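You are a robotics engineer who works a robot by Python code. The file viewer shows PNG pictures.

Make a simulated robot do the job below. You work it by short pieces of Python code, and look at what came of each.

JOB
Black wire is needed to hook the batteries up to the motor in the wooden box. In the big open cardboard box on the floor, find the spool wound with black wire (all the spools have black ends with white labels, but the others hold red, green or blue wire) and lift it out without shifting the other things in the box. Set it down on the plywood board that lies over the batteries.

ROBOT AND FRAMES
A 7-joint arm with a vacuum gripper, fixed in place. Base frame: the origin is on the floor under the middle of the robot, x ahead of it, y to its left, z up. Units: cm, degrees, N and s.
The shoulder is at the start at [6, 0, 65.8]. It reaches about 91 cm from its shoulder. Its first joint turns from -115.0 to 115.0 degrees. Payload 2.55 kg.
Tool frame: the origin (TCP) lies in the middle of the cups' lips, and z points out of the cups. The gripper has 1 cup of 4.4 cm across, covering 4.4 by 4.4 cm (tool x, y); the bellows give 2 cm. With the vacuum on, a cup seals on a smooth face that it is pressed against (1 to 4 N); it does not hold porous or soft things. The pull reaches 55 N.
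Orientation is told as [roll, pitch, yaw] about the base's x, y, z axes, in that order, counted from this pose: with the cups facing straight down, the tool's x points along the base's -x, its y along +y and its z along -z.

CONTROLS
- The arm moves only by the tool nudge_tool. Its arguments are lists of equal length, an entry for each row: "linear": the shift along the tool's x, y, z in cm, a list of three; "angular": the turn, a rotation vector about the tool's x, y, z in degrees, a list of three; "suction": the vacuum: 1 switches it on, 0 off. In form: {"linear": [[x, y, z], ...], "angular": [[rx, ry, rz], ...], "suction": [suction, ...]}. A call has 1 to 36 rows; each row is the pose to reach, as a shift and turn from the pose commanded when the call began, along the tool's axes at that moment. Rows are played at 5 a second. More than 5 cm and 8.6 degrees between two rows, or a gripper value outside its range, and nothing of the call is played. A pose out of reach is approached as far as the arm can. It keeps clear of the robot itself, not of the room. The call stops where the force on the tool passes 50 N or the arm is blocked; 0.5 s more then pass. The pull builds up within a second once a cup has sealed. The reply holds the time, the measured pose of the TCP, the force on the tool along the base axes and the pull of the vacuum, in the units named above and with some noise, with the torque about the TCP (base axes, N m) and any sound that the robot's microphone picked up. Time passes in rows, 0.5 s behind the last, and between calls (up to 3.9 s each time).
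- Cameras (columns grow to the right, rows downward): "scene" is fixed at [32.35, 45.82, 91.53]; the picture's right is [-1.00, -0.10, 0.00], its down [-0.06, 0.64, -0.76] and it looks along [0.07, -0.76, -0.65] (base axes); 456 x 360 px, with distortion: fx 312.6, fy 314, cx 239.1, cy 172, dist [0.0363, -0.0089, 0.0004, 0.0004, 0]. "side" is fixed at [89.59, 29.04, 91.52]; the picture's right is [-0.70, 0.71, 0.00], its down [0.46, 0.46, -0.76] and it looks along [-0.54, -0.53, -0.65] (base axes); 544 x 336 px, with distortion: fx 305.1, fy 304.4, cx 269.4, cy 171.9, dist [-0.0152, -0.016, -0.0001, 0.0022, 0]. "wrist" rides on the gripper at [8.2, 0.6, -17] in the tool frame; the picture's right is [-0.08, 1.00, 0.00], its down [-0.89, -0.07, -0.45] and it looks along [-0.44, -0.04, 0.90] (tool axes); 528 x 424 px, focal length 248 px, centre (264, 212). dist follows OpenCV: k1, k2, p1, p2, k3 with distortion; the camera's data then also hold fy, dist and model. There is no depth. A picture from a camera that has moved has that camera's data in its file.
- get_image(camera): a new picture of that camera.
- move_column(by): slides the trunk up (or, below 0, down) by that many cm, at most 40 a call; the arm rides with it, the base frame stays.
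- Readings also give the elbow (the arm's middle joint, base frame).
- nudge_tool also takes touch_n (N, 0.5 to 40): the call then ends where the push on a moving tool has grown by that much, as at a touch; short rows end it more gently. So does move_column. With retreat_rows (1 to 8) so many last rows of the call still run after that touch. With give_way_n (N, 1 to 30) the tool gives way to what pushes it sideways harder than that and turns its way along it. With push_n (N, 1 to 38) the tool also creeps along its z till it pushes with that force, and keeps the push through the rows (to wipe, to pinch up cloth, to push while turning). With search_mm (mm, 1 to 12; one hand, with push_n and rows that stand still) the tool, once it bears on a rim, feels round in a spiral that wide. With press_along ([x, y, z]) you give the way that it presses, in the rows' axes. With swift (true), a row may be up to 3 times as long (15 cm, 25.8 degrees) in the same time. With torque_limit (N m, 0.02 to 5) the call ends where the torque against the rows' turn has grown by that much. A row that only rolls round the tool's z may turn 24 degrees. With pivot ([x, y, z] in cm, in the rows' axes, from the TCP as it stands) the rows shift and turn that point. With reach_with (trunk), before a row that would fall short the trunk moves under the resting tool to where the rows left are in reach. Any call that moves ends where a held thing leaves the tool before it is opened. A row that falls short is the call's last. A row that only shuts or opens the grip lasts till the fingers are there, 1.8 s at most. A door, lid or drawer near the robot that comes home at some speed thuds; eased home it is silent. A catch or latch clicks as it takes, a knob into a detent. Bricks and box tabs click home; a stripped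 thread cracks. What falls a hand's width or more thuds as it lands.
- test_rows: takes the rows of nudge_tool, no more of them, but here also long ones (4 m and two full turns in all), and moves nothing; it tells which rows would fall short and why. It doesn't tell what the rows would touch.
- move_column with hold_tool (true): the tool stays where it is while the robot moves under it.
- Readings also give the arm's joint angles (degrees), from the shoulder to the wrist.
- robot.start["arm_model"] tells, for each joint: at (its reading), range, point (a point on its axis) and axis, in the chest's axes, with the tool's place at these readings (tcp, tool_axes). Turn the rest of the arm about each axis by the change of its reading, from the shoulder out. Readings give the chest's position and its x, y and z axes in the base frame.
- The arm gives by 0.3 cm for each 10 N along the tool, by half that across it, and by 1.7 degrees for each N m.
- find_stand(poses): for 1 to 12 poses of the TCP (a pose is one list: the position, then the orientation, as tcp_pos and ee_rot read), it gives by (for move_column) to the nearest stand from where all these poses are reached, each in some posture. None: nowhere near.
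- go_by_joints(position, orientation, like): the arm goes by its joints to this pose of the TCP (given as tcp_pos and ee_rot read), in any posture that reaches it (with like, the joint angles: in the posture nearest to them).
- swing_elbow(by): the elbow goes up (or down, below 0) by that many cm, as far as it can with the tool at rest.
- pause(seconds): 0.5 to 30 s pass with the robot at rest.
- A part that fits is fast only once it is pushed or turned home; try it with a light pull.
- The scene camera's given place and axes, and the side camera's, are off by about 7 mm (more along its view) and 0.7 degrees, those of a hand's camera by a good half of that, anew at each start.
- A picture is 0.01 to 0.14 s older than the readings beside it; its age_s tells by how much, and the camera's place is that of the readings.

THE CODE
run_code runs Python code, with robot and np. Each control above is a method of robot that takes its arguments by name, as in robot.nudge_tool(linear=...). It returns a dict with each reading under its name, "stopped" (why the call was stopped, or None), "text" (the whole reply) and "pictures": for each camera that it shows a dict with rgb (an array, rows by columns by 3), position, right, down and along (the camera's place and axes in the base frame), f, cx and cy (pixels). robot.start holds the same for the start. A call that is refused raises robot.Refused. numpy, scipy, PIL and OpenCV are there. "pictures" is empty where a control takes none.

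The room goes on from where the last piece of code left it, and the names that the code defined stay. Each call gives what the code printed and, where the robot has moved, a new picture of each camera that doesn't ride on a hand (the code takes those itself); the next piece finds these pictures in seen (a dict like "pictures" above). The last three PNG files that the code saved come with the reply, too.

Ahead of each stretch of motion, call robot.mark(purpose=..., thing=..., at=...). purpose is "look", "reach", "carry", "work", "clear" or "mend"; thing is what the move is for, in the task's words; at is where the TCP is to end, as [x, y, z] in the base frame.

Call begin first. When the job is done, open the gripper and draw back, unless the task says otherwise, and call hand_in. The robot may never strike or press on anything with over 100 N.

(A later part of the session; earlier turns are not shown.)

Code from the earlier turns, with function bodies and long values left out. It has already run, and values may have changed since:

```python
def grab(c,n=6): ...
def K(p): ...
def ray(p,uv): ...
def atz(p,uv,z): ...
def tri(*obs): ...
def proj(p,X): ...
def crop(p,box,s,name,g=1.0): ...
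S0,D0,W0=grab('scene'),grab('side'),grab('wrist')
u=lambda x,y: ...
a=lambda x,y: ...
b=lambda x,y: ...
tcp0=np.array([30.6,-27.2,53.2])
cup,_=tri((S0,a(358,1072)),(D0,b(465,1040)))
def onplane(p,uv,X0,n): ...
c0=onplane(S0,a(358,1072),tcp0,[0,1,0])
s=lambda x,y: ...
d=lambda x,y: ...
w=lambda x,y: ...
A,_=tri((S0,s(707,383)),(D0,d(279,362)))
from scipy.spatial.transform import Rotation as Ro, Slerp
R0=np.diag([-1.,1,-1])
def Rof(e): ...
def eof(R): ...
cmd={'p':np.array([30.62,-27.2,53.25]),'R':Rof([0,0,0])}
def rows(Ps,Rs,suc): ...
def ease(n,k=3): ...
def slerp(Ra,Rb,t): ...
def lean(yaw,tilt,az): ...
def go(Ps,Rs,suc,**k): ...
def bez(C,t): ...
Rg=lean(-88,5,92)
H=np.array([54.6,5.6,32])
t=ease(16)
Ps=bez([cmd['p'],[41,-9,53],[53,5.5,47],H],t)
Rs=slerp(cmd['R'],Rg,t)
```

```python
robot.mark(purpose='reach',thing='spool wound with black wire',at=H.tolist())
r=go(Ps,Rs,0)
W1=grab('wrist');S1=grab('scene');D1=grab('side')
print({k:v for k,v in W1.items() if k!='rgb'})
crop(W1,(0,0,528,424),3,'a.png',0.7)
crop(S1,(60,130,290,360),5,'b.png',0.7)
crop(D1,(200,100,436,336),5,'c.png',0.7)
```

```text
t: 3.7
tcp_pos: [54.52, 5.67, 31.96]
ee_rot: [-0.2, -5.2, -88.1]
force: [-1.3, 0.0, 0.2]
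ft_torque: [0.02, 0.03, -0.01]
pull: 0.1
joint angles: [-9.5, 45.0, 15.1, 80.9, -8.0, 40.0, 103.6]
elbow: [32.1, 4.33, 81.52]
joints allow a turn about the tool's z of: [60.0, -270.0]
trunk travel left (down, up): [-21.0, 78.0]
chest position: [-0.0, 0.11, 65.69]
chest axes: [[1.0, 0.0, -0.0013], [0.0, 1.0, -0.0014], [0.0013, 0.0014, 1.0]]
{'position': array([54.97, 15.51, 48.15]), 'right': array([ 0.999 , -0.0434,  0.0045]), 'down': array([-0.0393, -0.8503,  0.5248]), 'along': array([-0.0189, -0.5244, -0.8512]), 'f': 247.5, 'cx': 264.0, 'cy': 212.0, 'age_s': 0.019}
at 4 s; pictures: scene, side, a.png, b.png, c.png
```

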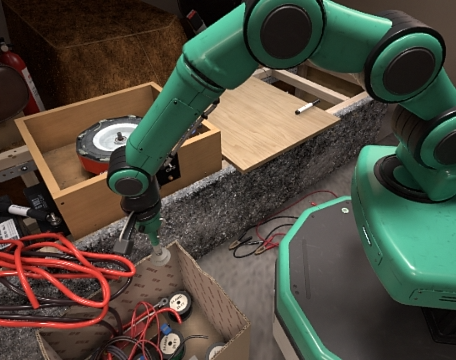

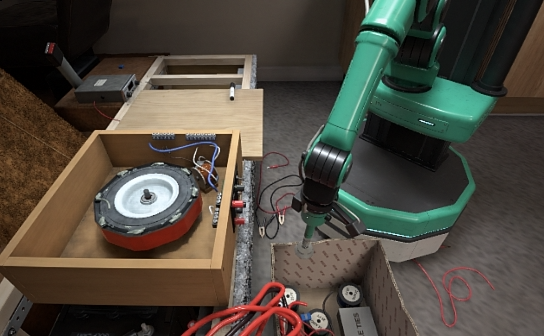

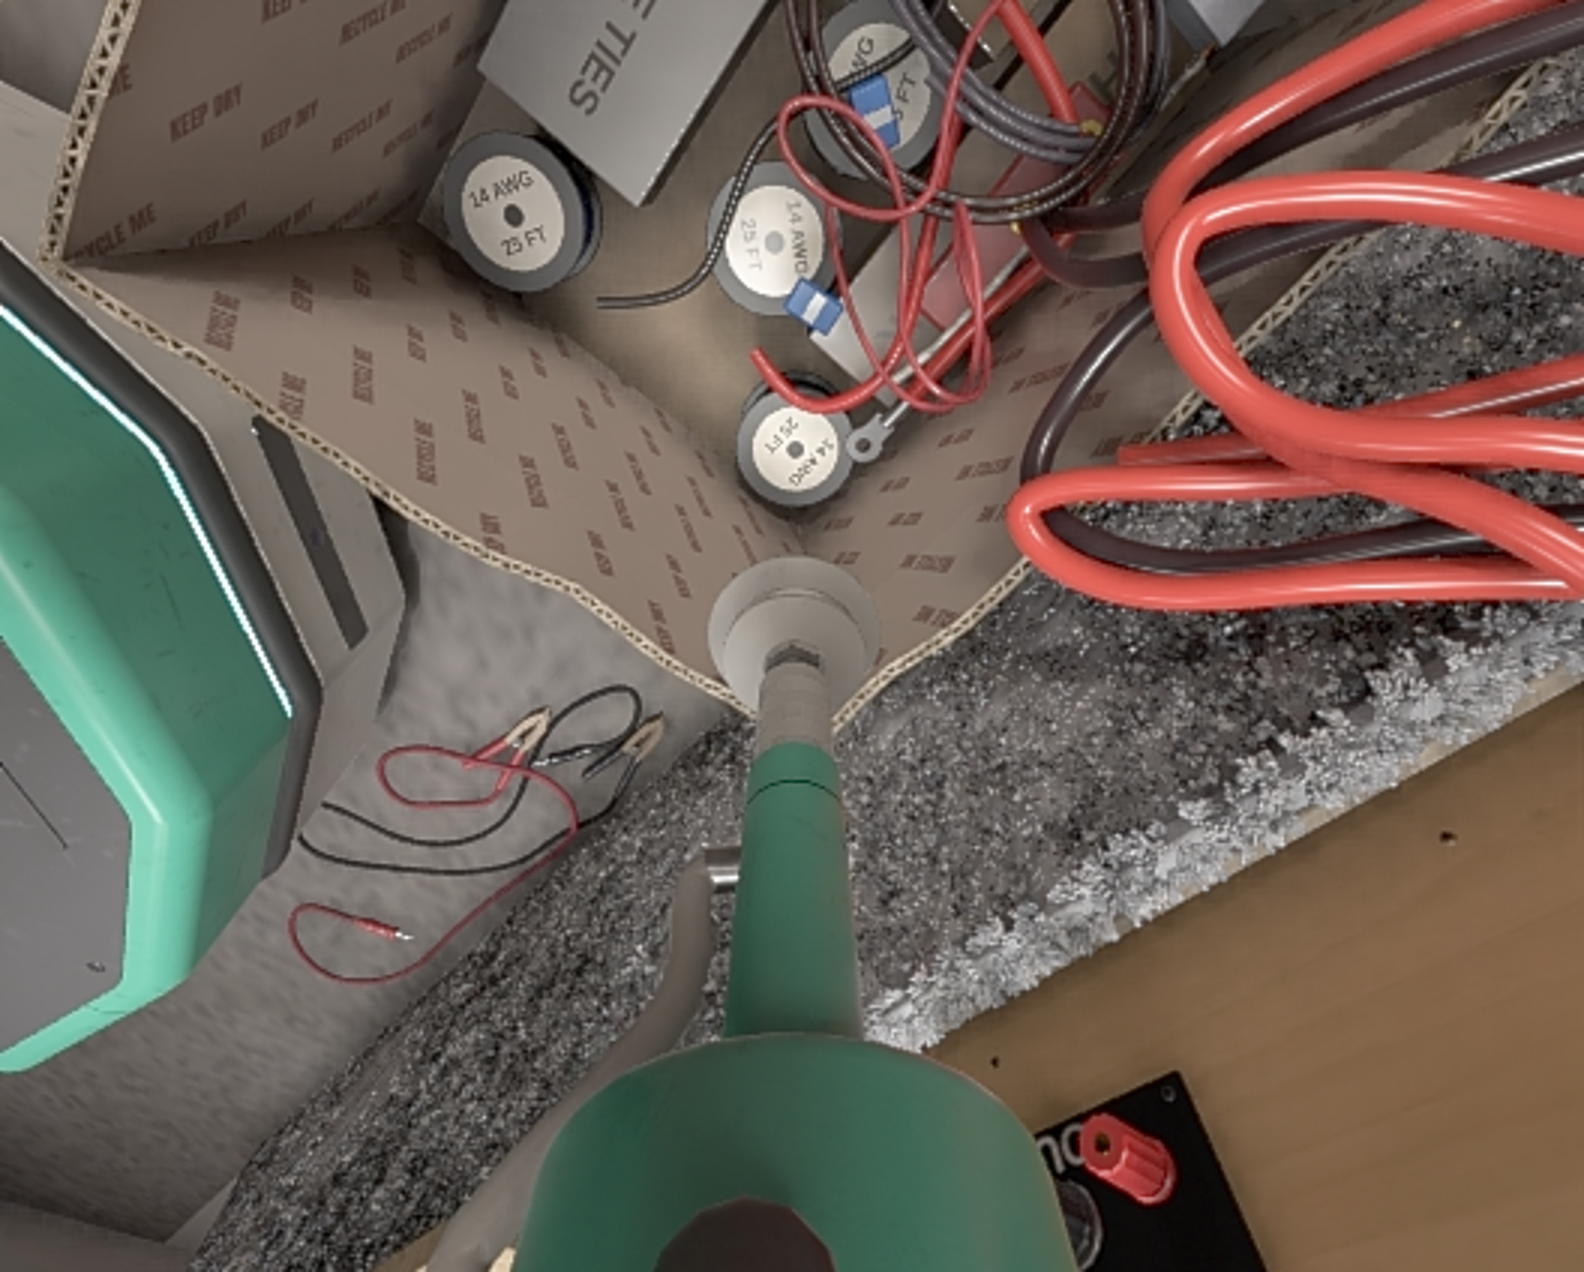

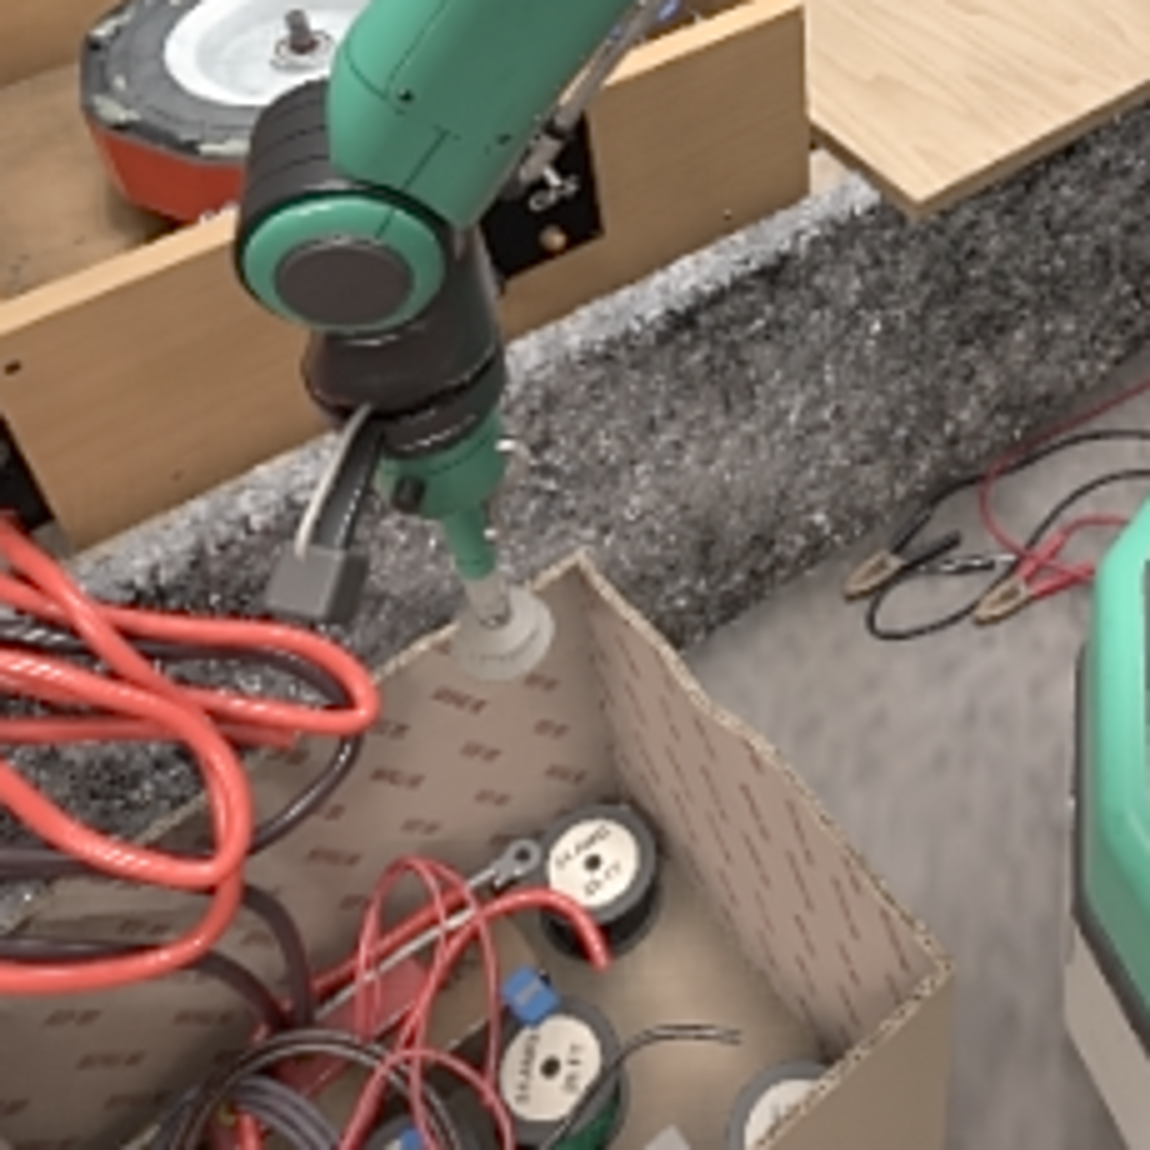

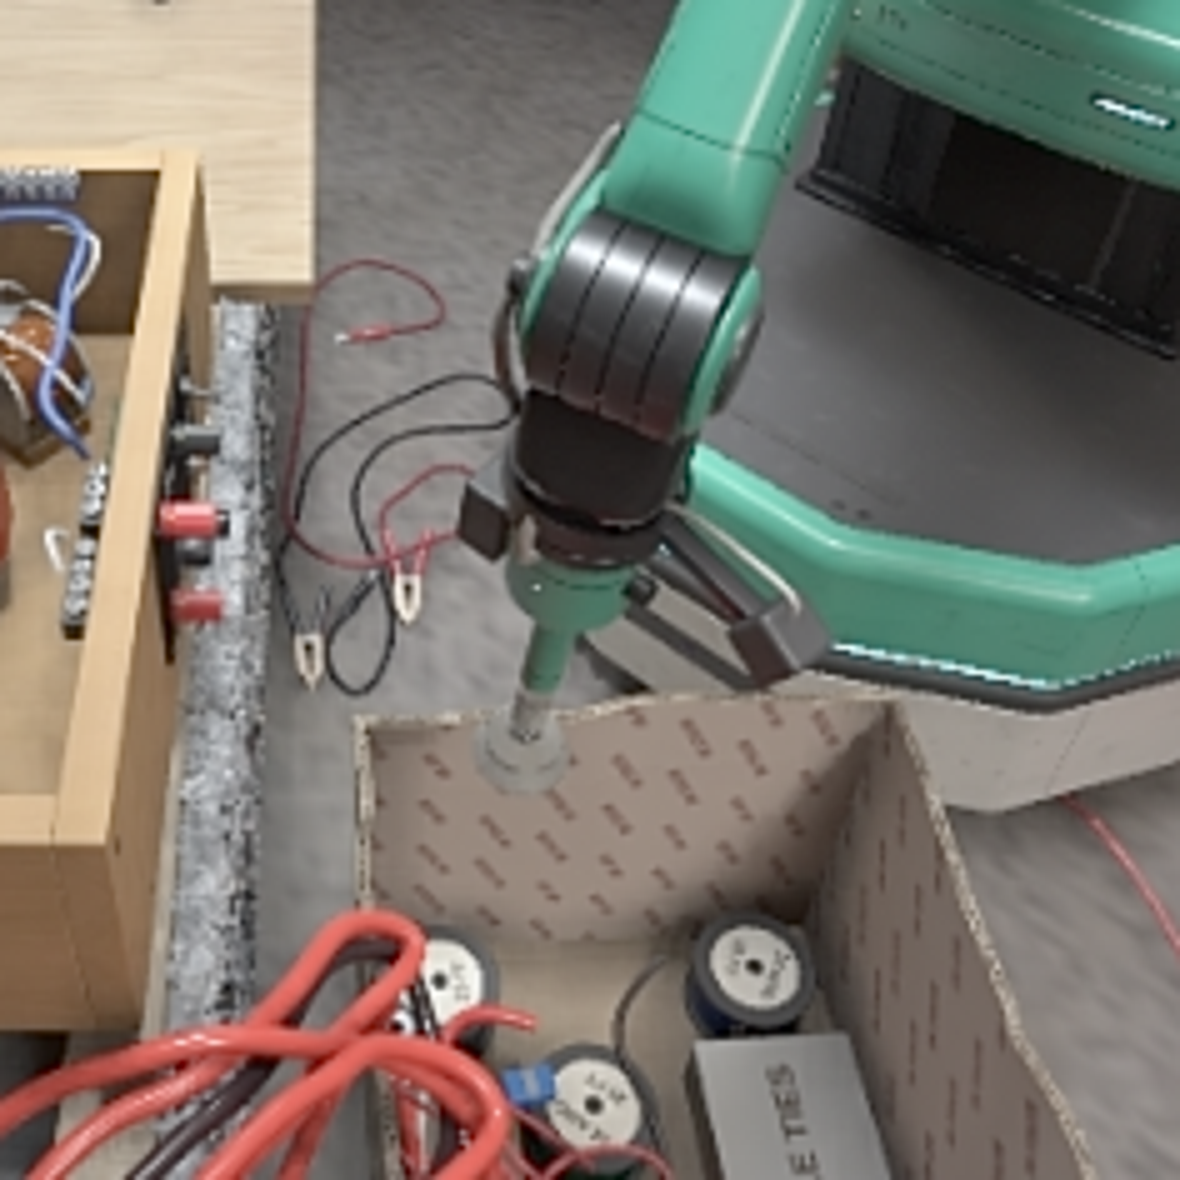

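```python
from scipy.optimize import least_squares
s1=lambda x,y:(60+x/5-.5,130+y/5-.5)
d1=lambda x,y:(200+x/5-.5,100+y/5-.5)
def corr(p,x):
    M=np.stack([p['right'],p['down'],p['along']],1);q=dict(p)
    q['position']=p['position']+M@x[:3];M2=M@Ro.from_rotvec(x[3:],degrees=True).as_matrix()
    q['right'],q['down'],q['along']=M2.T;return q
cams={'S':(S0,0),'D':(D0,1),'W0':(W0,2),'W1':(W1,2)}
obs={'A':{'S':s(707,383),'D':d(279,362),'W1':u(795,449)},
'B':{'S':s(632,750),'D':d(587,609),'W1':u(774,242)},
'C':{'D':d(908,332),'W1':u(513,215)},
'lug':{'S':s(581,370),'W1':u(865,445)},
'redtip':{'S':s(725,570),'D':d(468,447),'W1':u(756,351)},
'blue':{'S':s(595,618),'D':d(460,568),'W1':u(814,306)},
'c1':{'S':u(528,722),'D':u(815,733),'W0':u(1133,733)},
'c2':{'S':u(750,968),'D':u(1137,718),'W0':u(1500,412),'W1':u(48,268)},
'ties1':{'D':d(790,484),'W1':u(639,205),'S':s(852,855)},
'ties2':{'D':d(1092,468),'W1':u(477,68)},
'wood1':{'S':u(661,391),'D':u(719,391)},
'wood2':{'S':u(163,594),'D':u(660,805),'W0':u(1368,1211)},
'bd1':{'S':u(728,512),'D':u(787,470)},'bd2':{'S':u(1021,355),'D':u(789,267)},'bd3':{'S':u(748,224),'D':u(425,270)},
'marker':{'S':u(891,338),'D':u(696,297),'W0':u(88,325)},
'panel':{'S':u(531,450),'W0':u(1013,861),'W1':u(1180,1071)},
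'clip':{'D':d1(408,620),'W0':u(880,401),'W1':u(547,709),'S':s1(976,618)},
'plug':{'D':d1(336,338),'W0':u(527,171),'W1':u(412,937)},
}
del obs['panel']
known=[('S',a(358,1072),tcp0),('D',b(465,1040),tcp0),('S',s1(497,648),np.array([54.52,5.67,31.96])),('D',d1(522,760),np.array([54.52,5.67,31.96])),('W0',u(794,637),tcp0),('W1',u(794,637),np.array([54.52,5.67,31.96]))]
def BA():
    names=list(obs)
    X0=np.array([tri(*[(cams[c][0],uv) for c,uv in obs[n].items()])[0] for n in names])
    sig=np.r_[[.5,.5,.8,.5,.5,.5]*2,[.3,.3,.4,.3,.3,.3]]
    def f(x):
        C={k:corr(p,x[6*i:6*i+6]) for k,(p,i) in cams.items()};X=x[18:].reshape(-1,3);e=[x[:18]/sig]
        for n,P in zip(names,X):
            for c,uv in obs[n].items(): e.append((proj(C[c],P)[0]-uv)/0.6)
        for c,uv,P in known: e.append((proj(C[c],P)[0]-uv)/0.6)
        return np.concatenate(e)
    o=least_squares(f,np.r_[np.zeros(18),X0.ravel()],loss='soft_l1')
    print(o.x[:18].reshape(3,6).round(2),np.abs(o.fun).max())
    P=dict(zip(names,o.x[18:].reshape(-1,3)))
    for n in names: print(n,P[n].round(2))
    return o.x[:18].reshape(3,6),P,{k:corr(p,o.x[6*i:6*i+6]) for k,(p,i) in cams.items()}
E,P,C=BA()
print('loop',tri((C['S'],u(400,810)),(C['W1'],u(1020,520)),(C['W0'],u(1265,808))))
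print('loop2',tri((C['S'],u(320,880)),(C['W1'],u(1168,270))))
print('redbend',tri((C['S'],s(610,438)),(C['W1'],u(825,408))))
for q in [(725,690),(575,592),(400,510),(850,712),(950,638),(1025,572)]: print('rim',atz(C['W1'],u(*q),P['c1'][2]).round(1))
crop(W1,(225,90,335,190),12,'a.png',0.6)
crop(S1,(160,283,200,325),25,'b.png',0.5)
for nm,p,q in [('A',S0,s(770,500)),('A',S0,s(660,515)),('B',S0,s(715,865)),('C',D0,d(815,425))]:
    print(nm,p['rgb'][int(round(q[1])),int(round(q[0]))].round())
```

```text
[[-0.13 -0.43  0.02  0.23 -0.21 -0.21]
 [ 0.27 -0.77  0.46 -0.48  0.1   0.17]
 [ 0.01 -0.2  -0.32 -0.24 -0.38  0.07]] 3.5873812030754
A [54.45  2.15  5.34]
B [53.85 13.    5.42]
C [40.88 14.83  5.61]
lug [58.47  2.39  5.88]
redtip [52.52  7.71  5.21]
blue [55.76  9.98  6.32]
c1 [54.62 -4.45 24.9 ]
c2 [33.43 14.62 24.58]
ties1 [47.09 14.95  5.16]
ties2 [40.51 20.78  5.14]
wood1 [ 45.06 -26.04  45.94]
wood2 [75.02  3.3  46.16]
bd1 [ 38.66 -24.03  34.14]
bd2 [  6.51 -56.62  34.15]
bd3 [ 42.15 -93.33  33.67]
marker [ 21.95 -58.11  34.78]
clip [ 33.59 -19.76   0.96]
plug [ 13.67 -47.34   0.87]
loop (array([61.84,  5.89, 25.9 ]), [0.25, 0.13, 0.18])
loop2 (array([63.82, 13.59, 29.23]), [0.25, 0.25])
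redbend (array([56.25,  5.3 ,  7.98]), [0.15, 0.15])
rim [51.5 -1.  24.9]
rim [46.6  3.6 24.9]
rim [41.3  7.  24.9]
rim [56.4 -2.3 24.9]
rim [60.1  1.  24.9]
rim [62.6  3.6 24.9]
A [17. 14. 12.]
A [11.  7.  6.]
B [17. 37. 23.]
C [11. 12. 22.]
at 4 s; pictures: a.png, b.png
```

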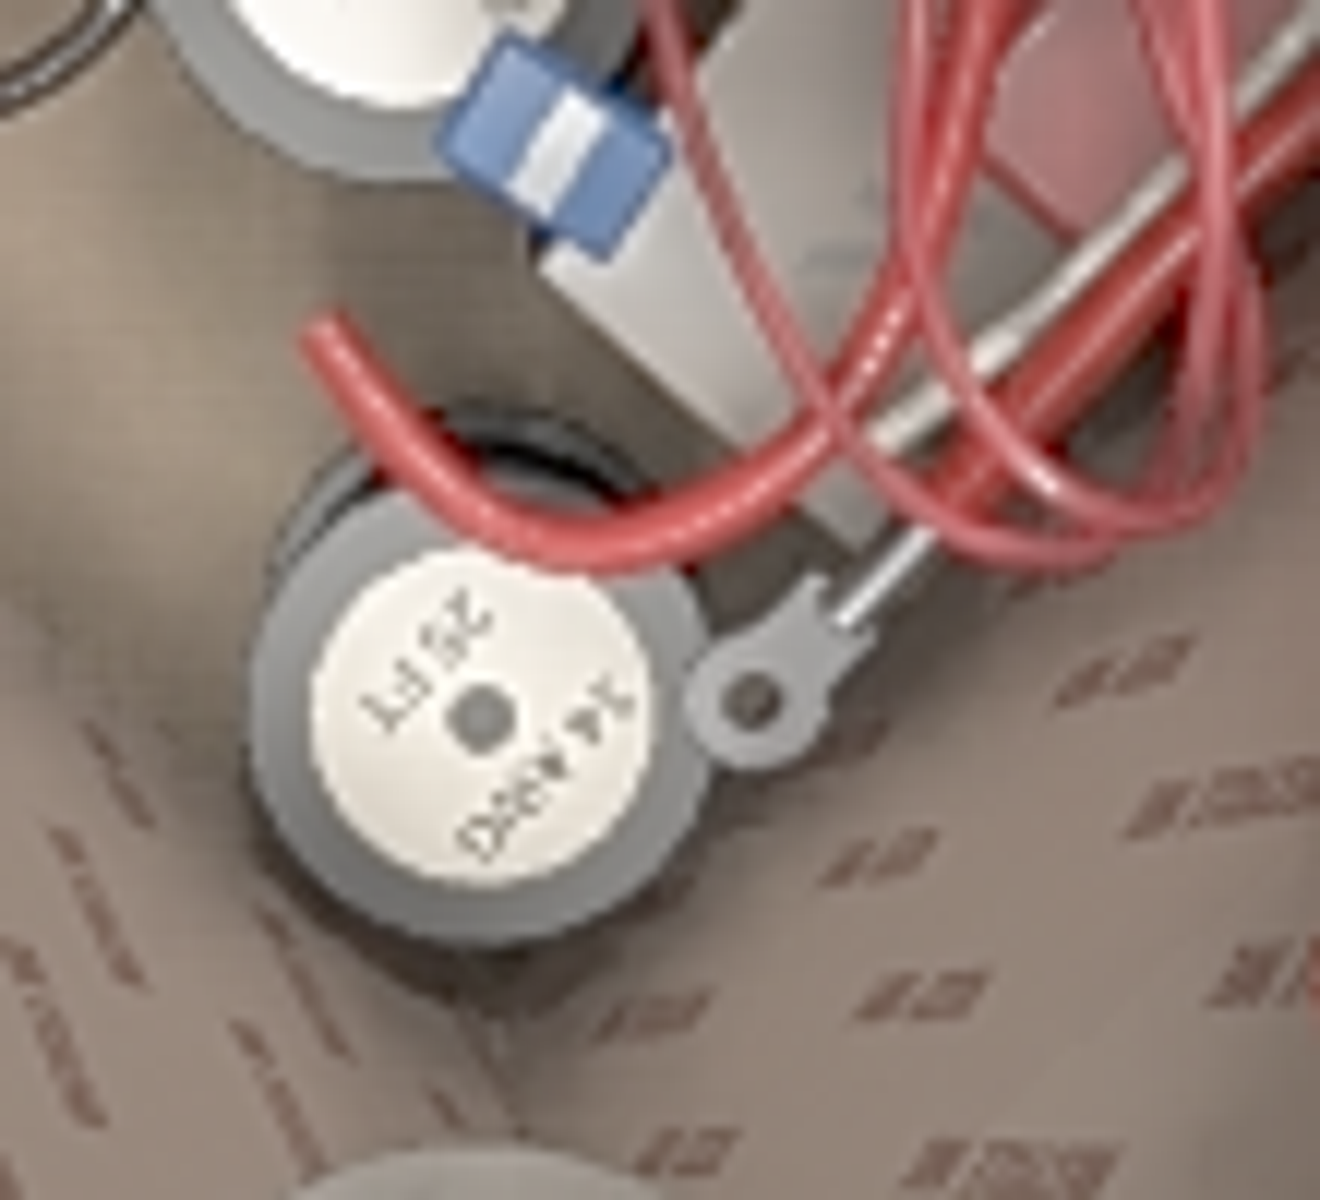

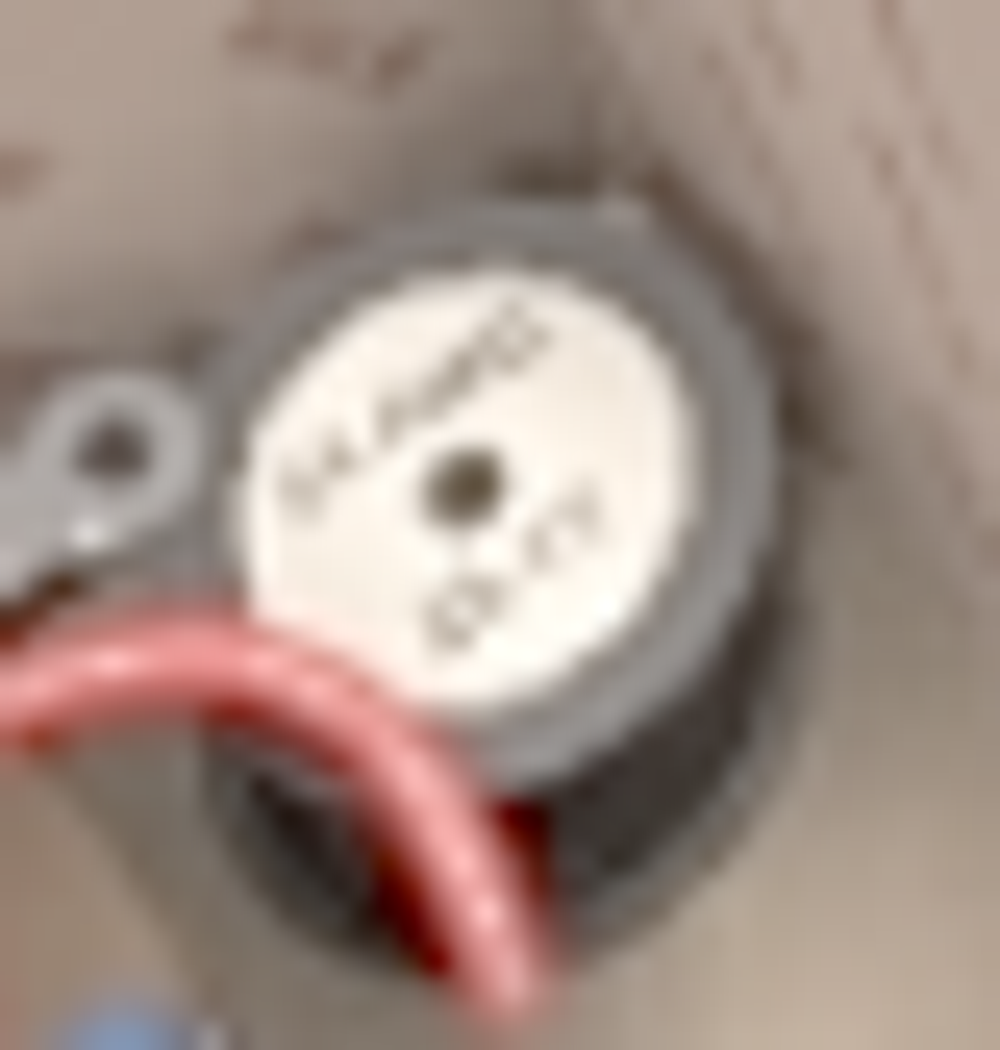

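```python
G=P['A'].copy()
H2=G-Rg[:,2]*6.5
robot.mark(purpose='reach',thing='spool wound with black wire',at=G.round(1).tolist())
t=ease(10)
Ps=cmd['p']+(H2-cmd['p'])*t[:,None]
r=go(Ps,[Rg]*len(t),0)
W2=grab('wrist');S2=grab('scene');D2=grab('side')
crop(W2,(0,0,528,424),3,'a.png',0.7)
crop(S2,(60,130,290,360),5,'b.png',0.7)
crop(D2,(200,100,436,336),5,'c.png',0.7)
```

```text
t: 6.7
tcp_pos: [54.43, 2.79, 11.64]
ee_rot: [-0.1, -5.2, -88.0]
force: [-0.2, 0.7, 0.6]
ft_torque: [0.01, 0.0, 0.01]
pull: 0.0
joint angles: [-6.2, 75.8, 17.0, 59.2, -10.8, 28.8, 103.6]
elbow: [36.44, 3.46, 65.32]
joints allow a turn about the tool's z of: [70.0, -270.0]
trunk travel left (down, up): [-21.0, 78.0]
chest position: [0.02, 0.1, 65.69]
chest axes: [[1.0, 0.0, -0.0015], [0.0, 1.0, -0.0013], [0.0015, 0.0013, 1.0]]
at 7 s; pictures: scene, side, a.png, b.png, c.png
```

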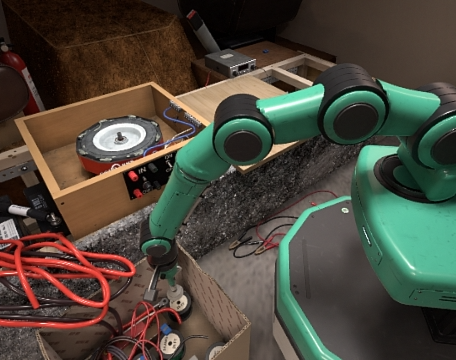

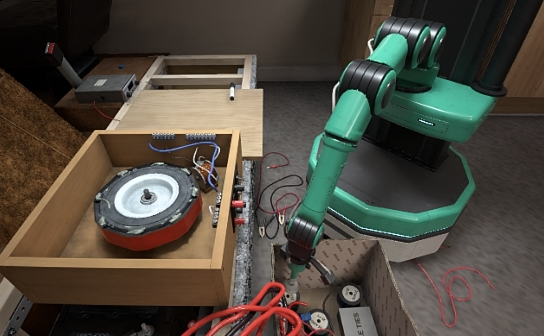

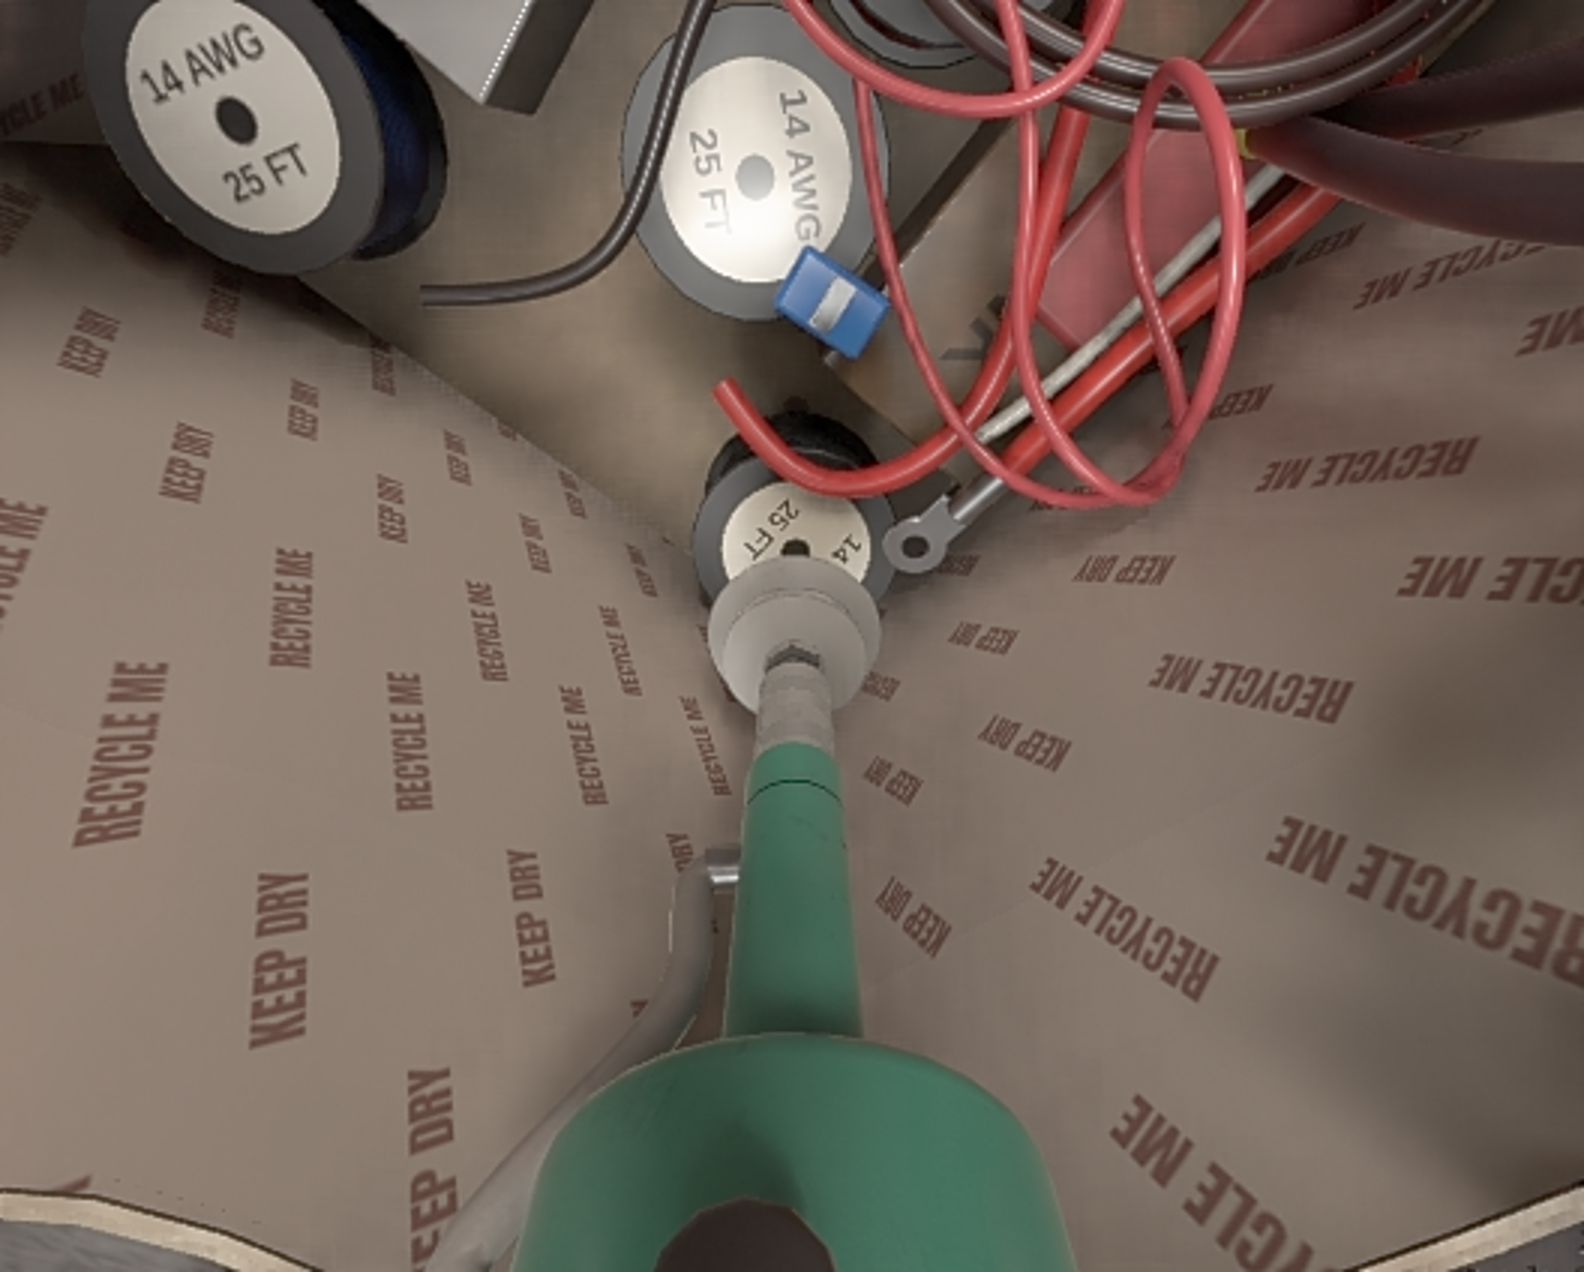

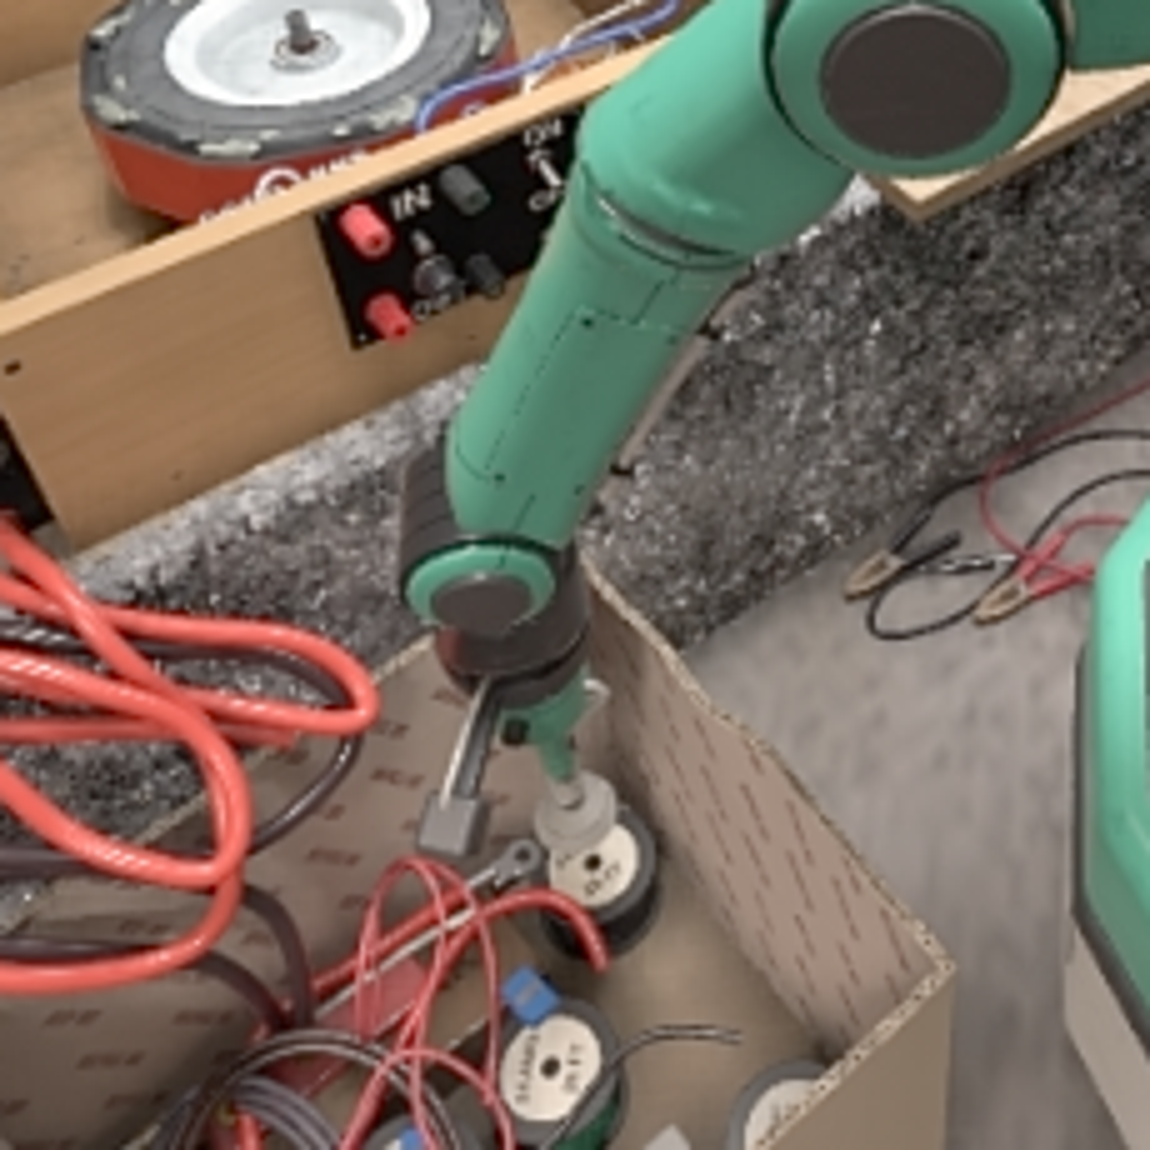

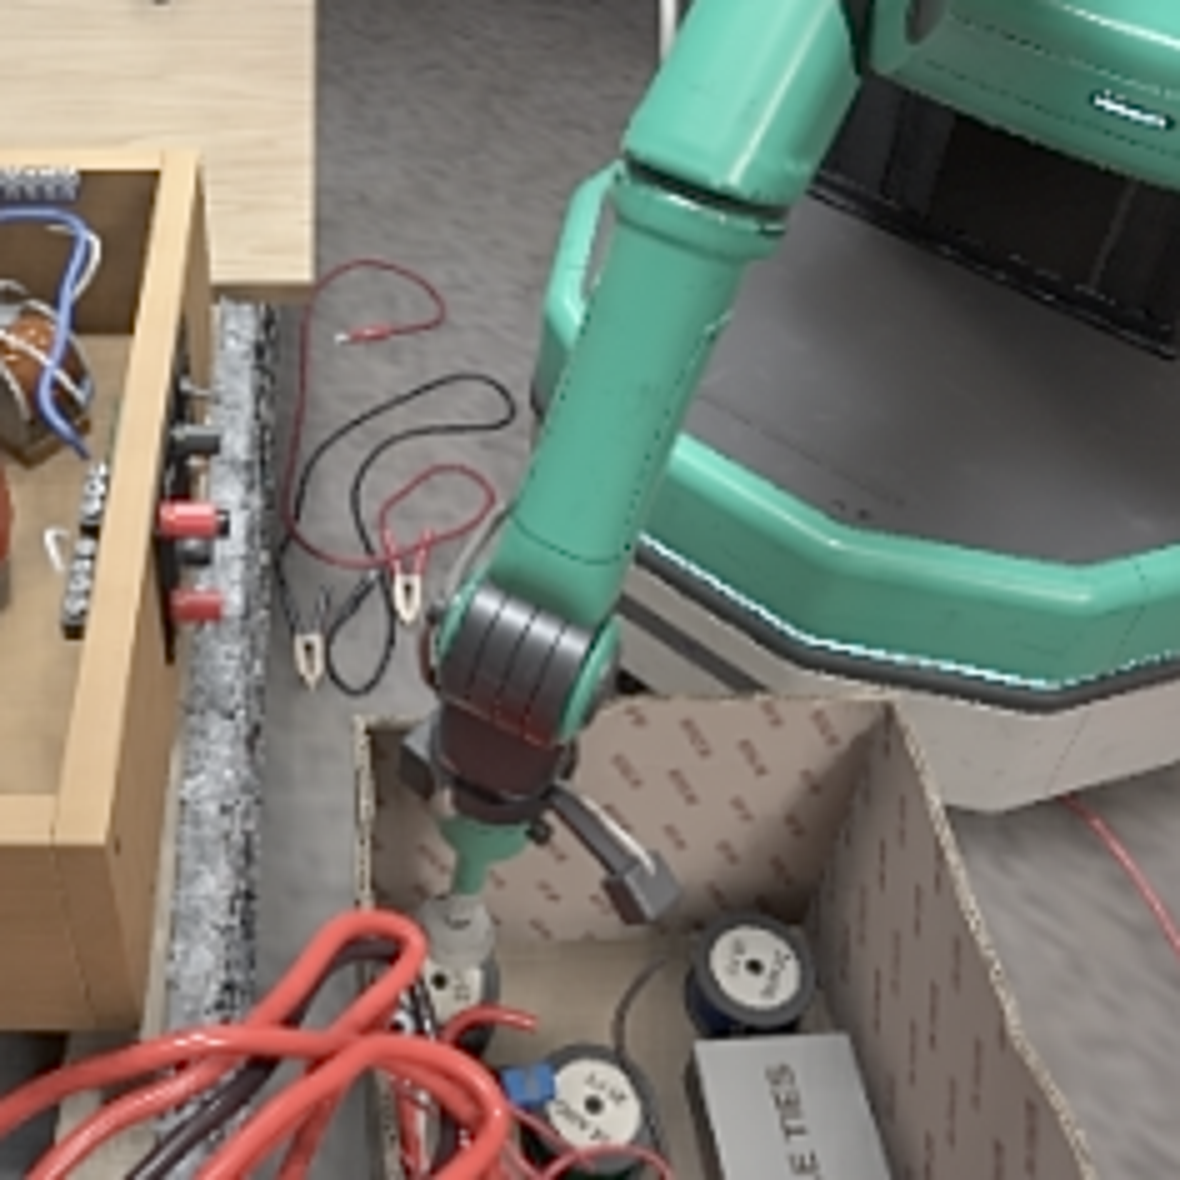

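```python
cams['W2']=(W2,2)
for n,q in dict(A=(795,550),B=(755,177),C=(236,120),lug=(914,546),redtip=(720,383),blue=(832,300),ties1=(481,103)).items(): obs[n]['W2']=u(*q)
E,P,C=BA()
A=P['A']
print('rim',[np.linalg.norm(atz(C['W2'],u(*q),A[2])-A).round(2) for q in [(693,550),(720,485),(890,520)]])
print('lug edge',(atz(C['W2'],u(883,546),P['lug'][2])-A).round(2))
# red lead curve: match wrist samples to scene curve
cur=np.array([s(*q) for q in [(725,570),(705,515),(680,475),(645,447),(610,438),(570,441),(530,458),(490,485),(450,530)]])
cur=np.concatenate([np.linspace(cur[i],cur[i+1],20) for i in range(len(cur)-1)])
for q in [(745,422),(775,457),(810,479),(850,484),(890,475),(930,452)]:
    zs=np.arange(4,12,.1);X=np.array([atz(C['W2'],u(*q),z) for z in zs]);uv=proj(C['S'],X)
    dd=np.linalg.norm(uv[:,None]-cur[None],axis=2).min(1);i=dd.argmin();print(q,X[i].round(2),np.linalg.norm((X[i]-A)[:2]).round(2),dd[i].round(2),dd.max().round(2))
for q in [(300,275),(480,405),(670,540)]:
    X=atz(C['W2'],u(*q),0.5);print('wall foot',X.round(2),((A-X)[:2]@[.669,.743]).round(2))
crop(W2,(220,115,330,215),12,'a.png',0.5)
```

```text
[[-0.13 -0.42 -0.02  0.26 -0.21 -0.31]
 [ 0.39 -0.75  0.42 -0.46  0.02  0.23]
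 [ 0.02 -0.26 -0.35 -0.38 -0.39 -0.02]] 3.6865300678506214
A [54.43  2.06  5.14]
B [53.85 12.88  5.12]
C [40.56 14.72  4.78]
lug [58.42  2.26  5.6 ]
redtip [52.44  7.66  5.09]
blue [55.77  9.95  6.23]
c1 [54.64 -4.43 24.94]
c2 [33.4  14.6  24.58]
ties1 [46.99 14.8   4.8 ]
ties2 [40.39 20.75  4.9 ]
wood1 [ 45.08 -26.    45.99]
wood2 [75.01  3.38 46.22]
bd1 [ 38.66 -24.05  34.17]
bd2 [  6.54 -56.63  34.25]
bd3 [ 42.21 -93.27  33.81]
marker [ 22.01 -58.06  34.9 ]
clip [ 33.6 -19.8   1. ]
plug [ 13.82 -47.32   1.13]
rim [np.float64(3.46), np.float64(3.35), np.float64(3.34)]
lug edge [2.93 0.25 0.46]
(745, 422) [53.16  6.75  6.1 ] 4.85 0.07 2.36
(775, 457) [54.02  5.98  7.1 ] 3.94 0.02 1.4
(810, 479) [55.01  5.75  8.4 ] 3.73 0.22 1.21
(850, 484) [56.18  5.11  7.2 ] 3.51 0.04 2.1
(890, 475) [57.25  5.62  8.  ] 4.54 0.02 2.34
(930, 452) [58.31  6.3   8.2 ] 5.74 0.07 2.56
wall foot [38.18 10.76  0.5 ] 4.41
wall foot [43.06  6.23  0.5 ] 4.51
wall foot [49.3   0.55  0.5 ] 4.56
at 7 s; pictures: a.png
```

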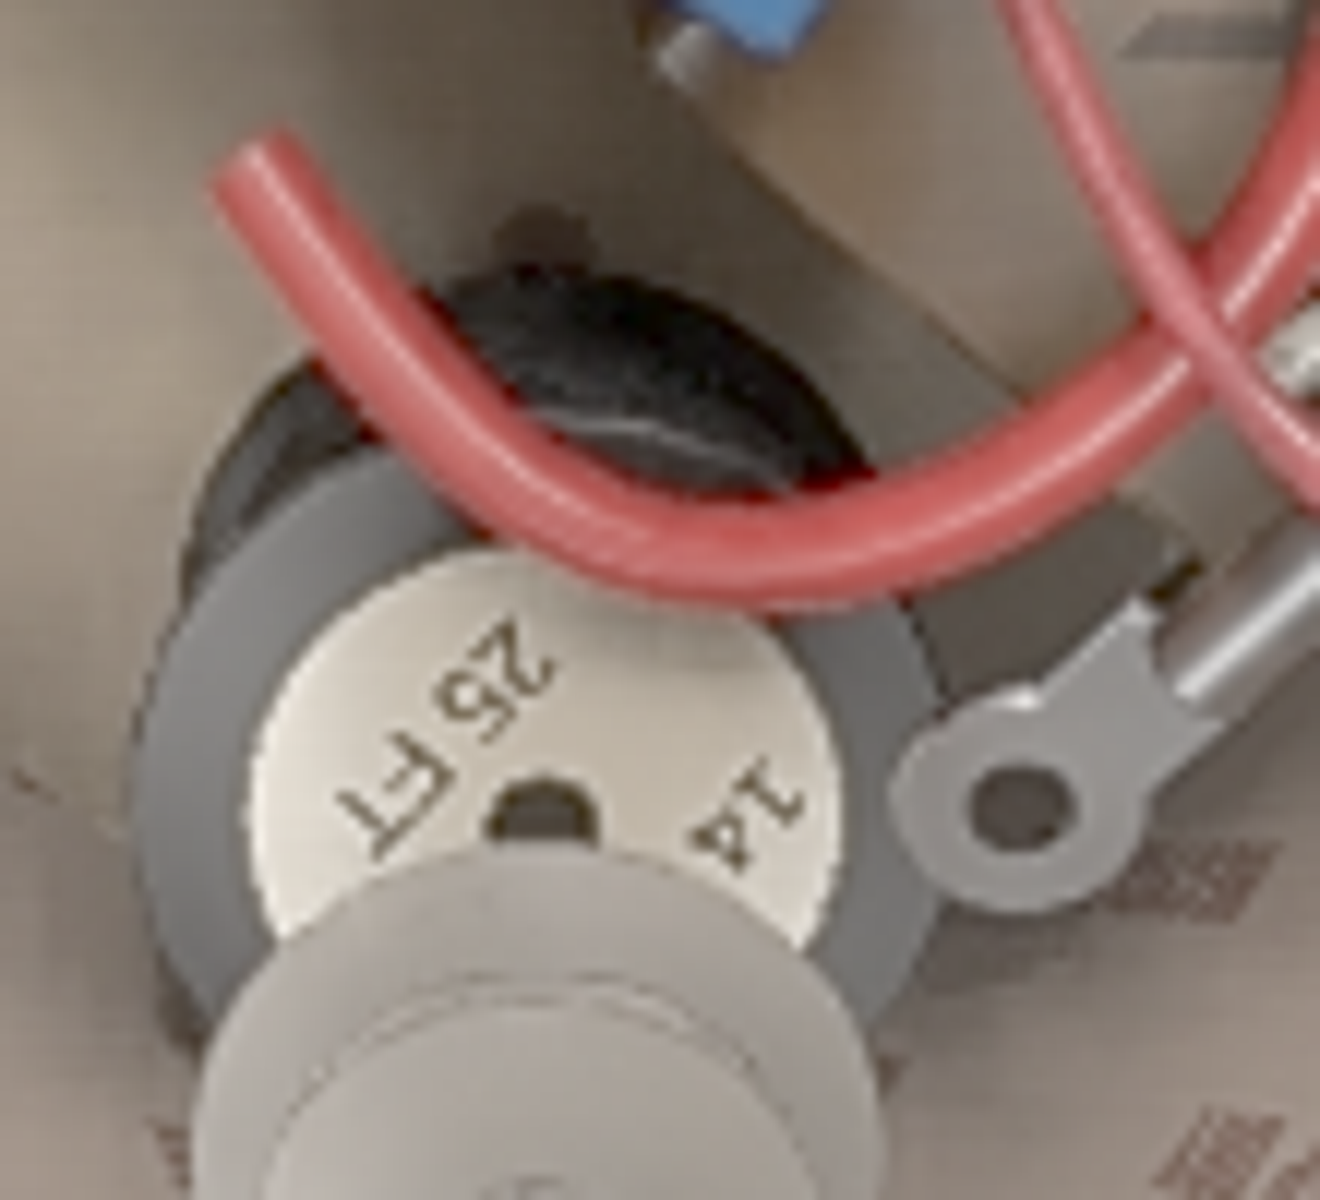

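```python
G=np.array([54.43,2.02,5.1])
robot.mark(purpose='reach',thing='spool wound with black wire',at=G.tolist())
ds=[5.5,4.5,3.5,2.5,1.7,1.1,.7,.35,0,-.3,-.6,-.9,-1.2]
Ps=[G-Rg[:,2]*x for x in ds]
k=rows(Ps,[Rg]*len(Ps),0);k['suction']=[int(x<1.5) for x in ds]
r=robot.nudge_tool(**k,touch_n=3.5);print(r['text']);print(r['stopped'])
if r['stopped'] is None: cmd['p']=Ps[-1]
else: cmd['p']=np.array(r['tcp_pos'])
W3=grab('wrist');crop(W3,(0,0,528,424),3,'a.png',0.7)
print(robot.get_image(camera='wrist')['text'])
```

```text
t: 10.4
tcp_pos: [54.61, 2.16, 5.34]
ee_rot: [-0.1, -5.2, -88.0]
force: [0.3, -0.7, 1.2]
ft_torque: [0.06, 0.0, 0.04]
pull: 55.3
joint angles: [-5.3, 91.3, 13.0, 46.1, -10.1, 30.6, 101.9]
elbow: [35.86, 2.92, 58.08]
joints allow a turn about the tool's z of: [70.0, -270.0]
trunk travel left (down, up): [-21.0, 78.0]
chest position: [-0.17, 0.24, 65.67]
chest axes: [[1.0, 0.0, 0.0024], [0.0, 1.0, -0.0011], [-0.0024, 0.0011, 1.0]]
stopped in row 11: the force on the tool changed by as much as was asked; the commanded pose now lies on the row's line, as far along as the tool got
stopped in row 11: the force on the tool changed by as much as was asked; the commanded pose now lies on the row's line, as far along as the tool got
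taken
at 10 s; pictures: scene, side, a.png
```

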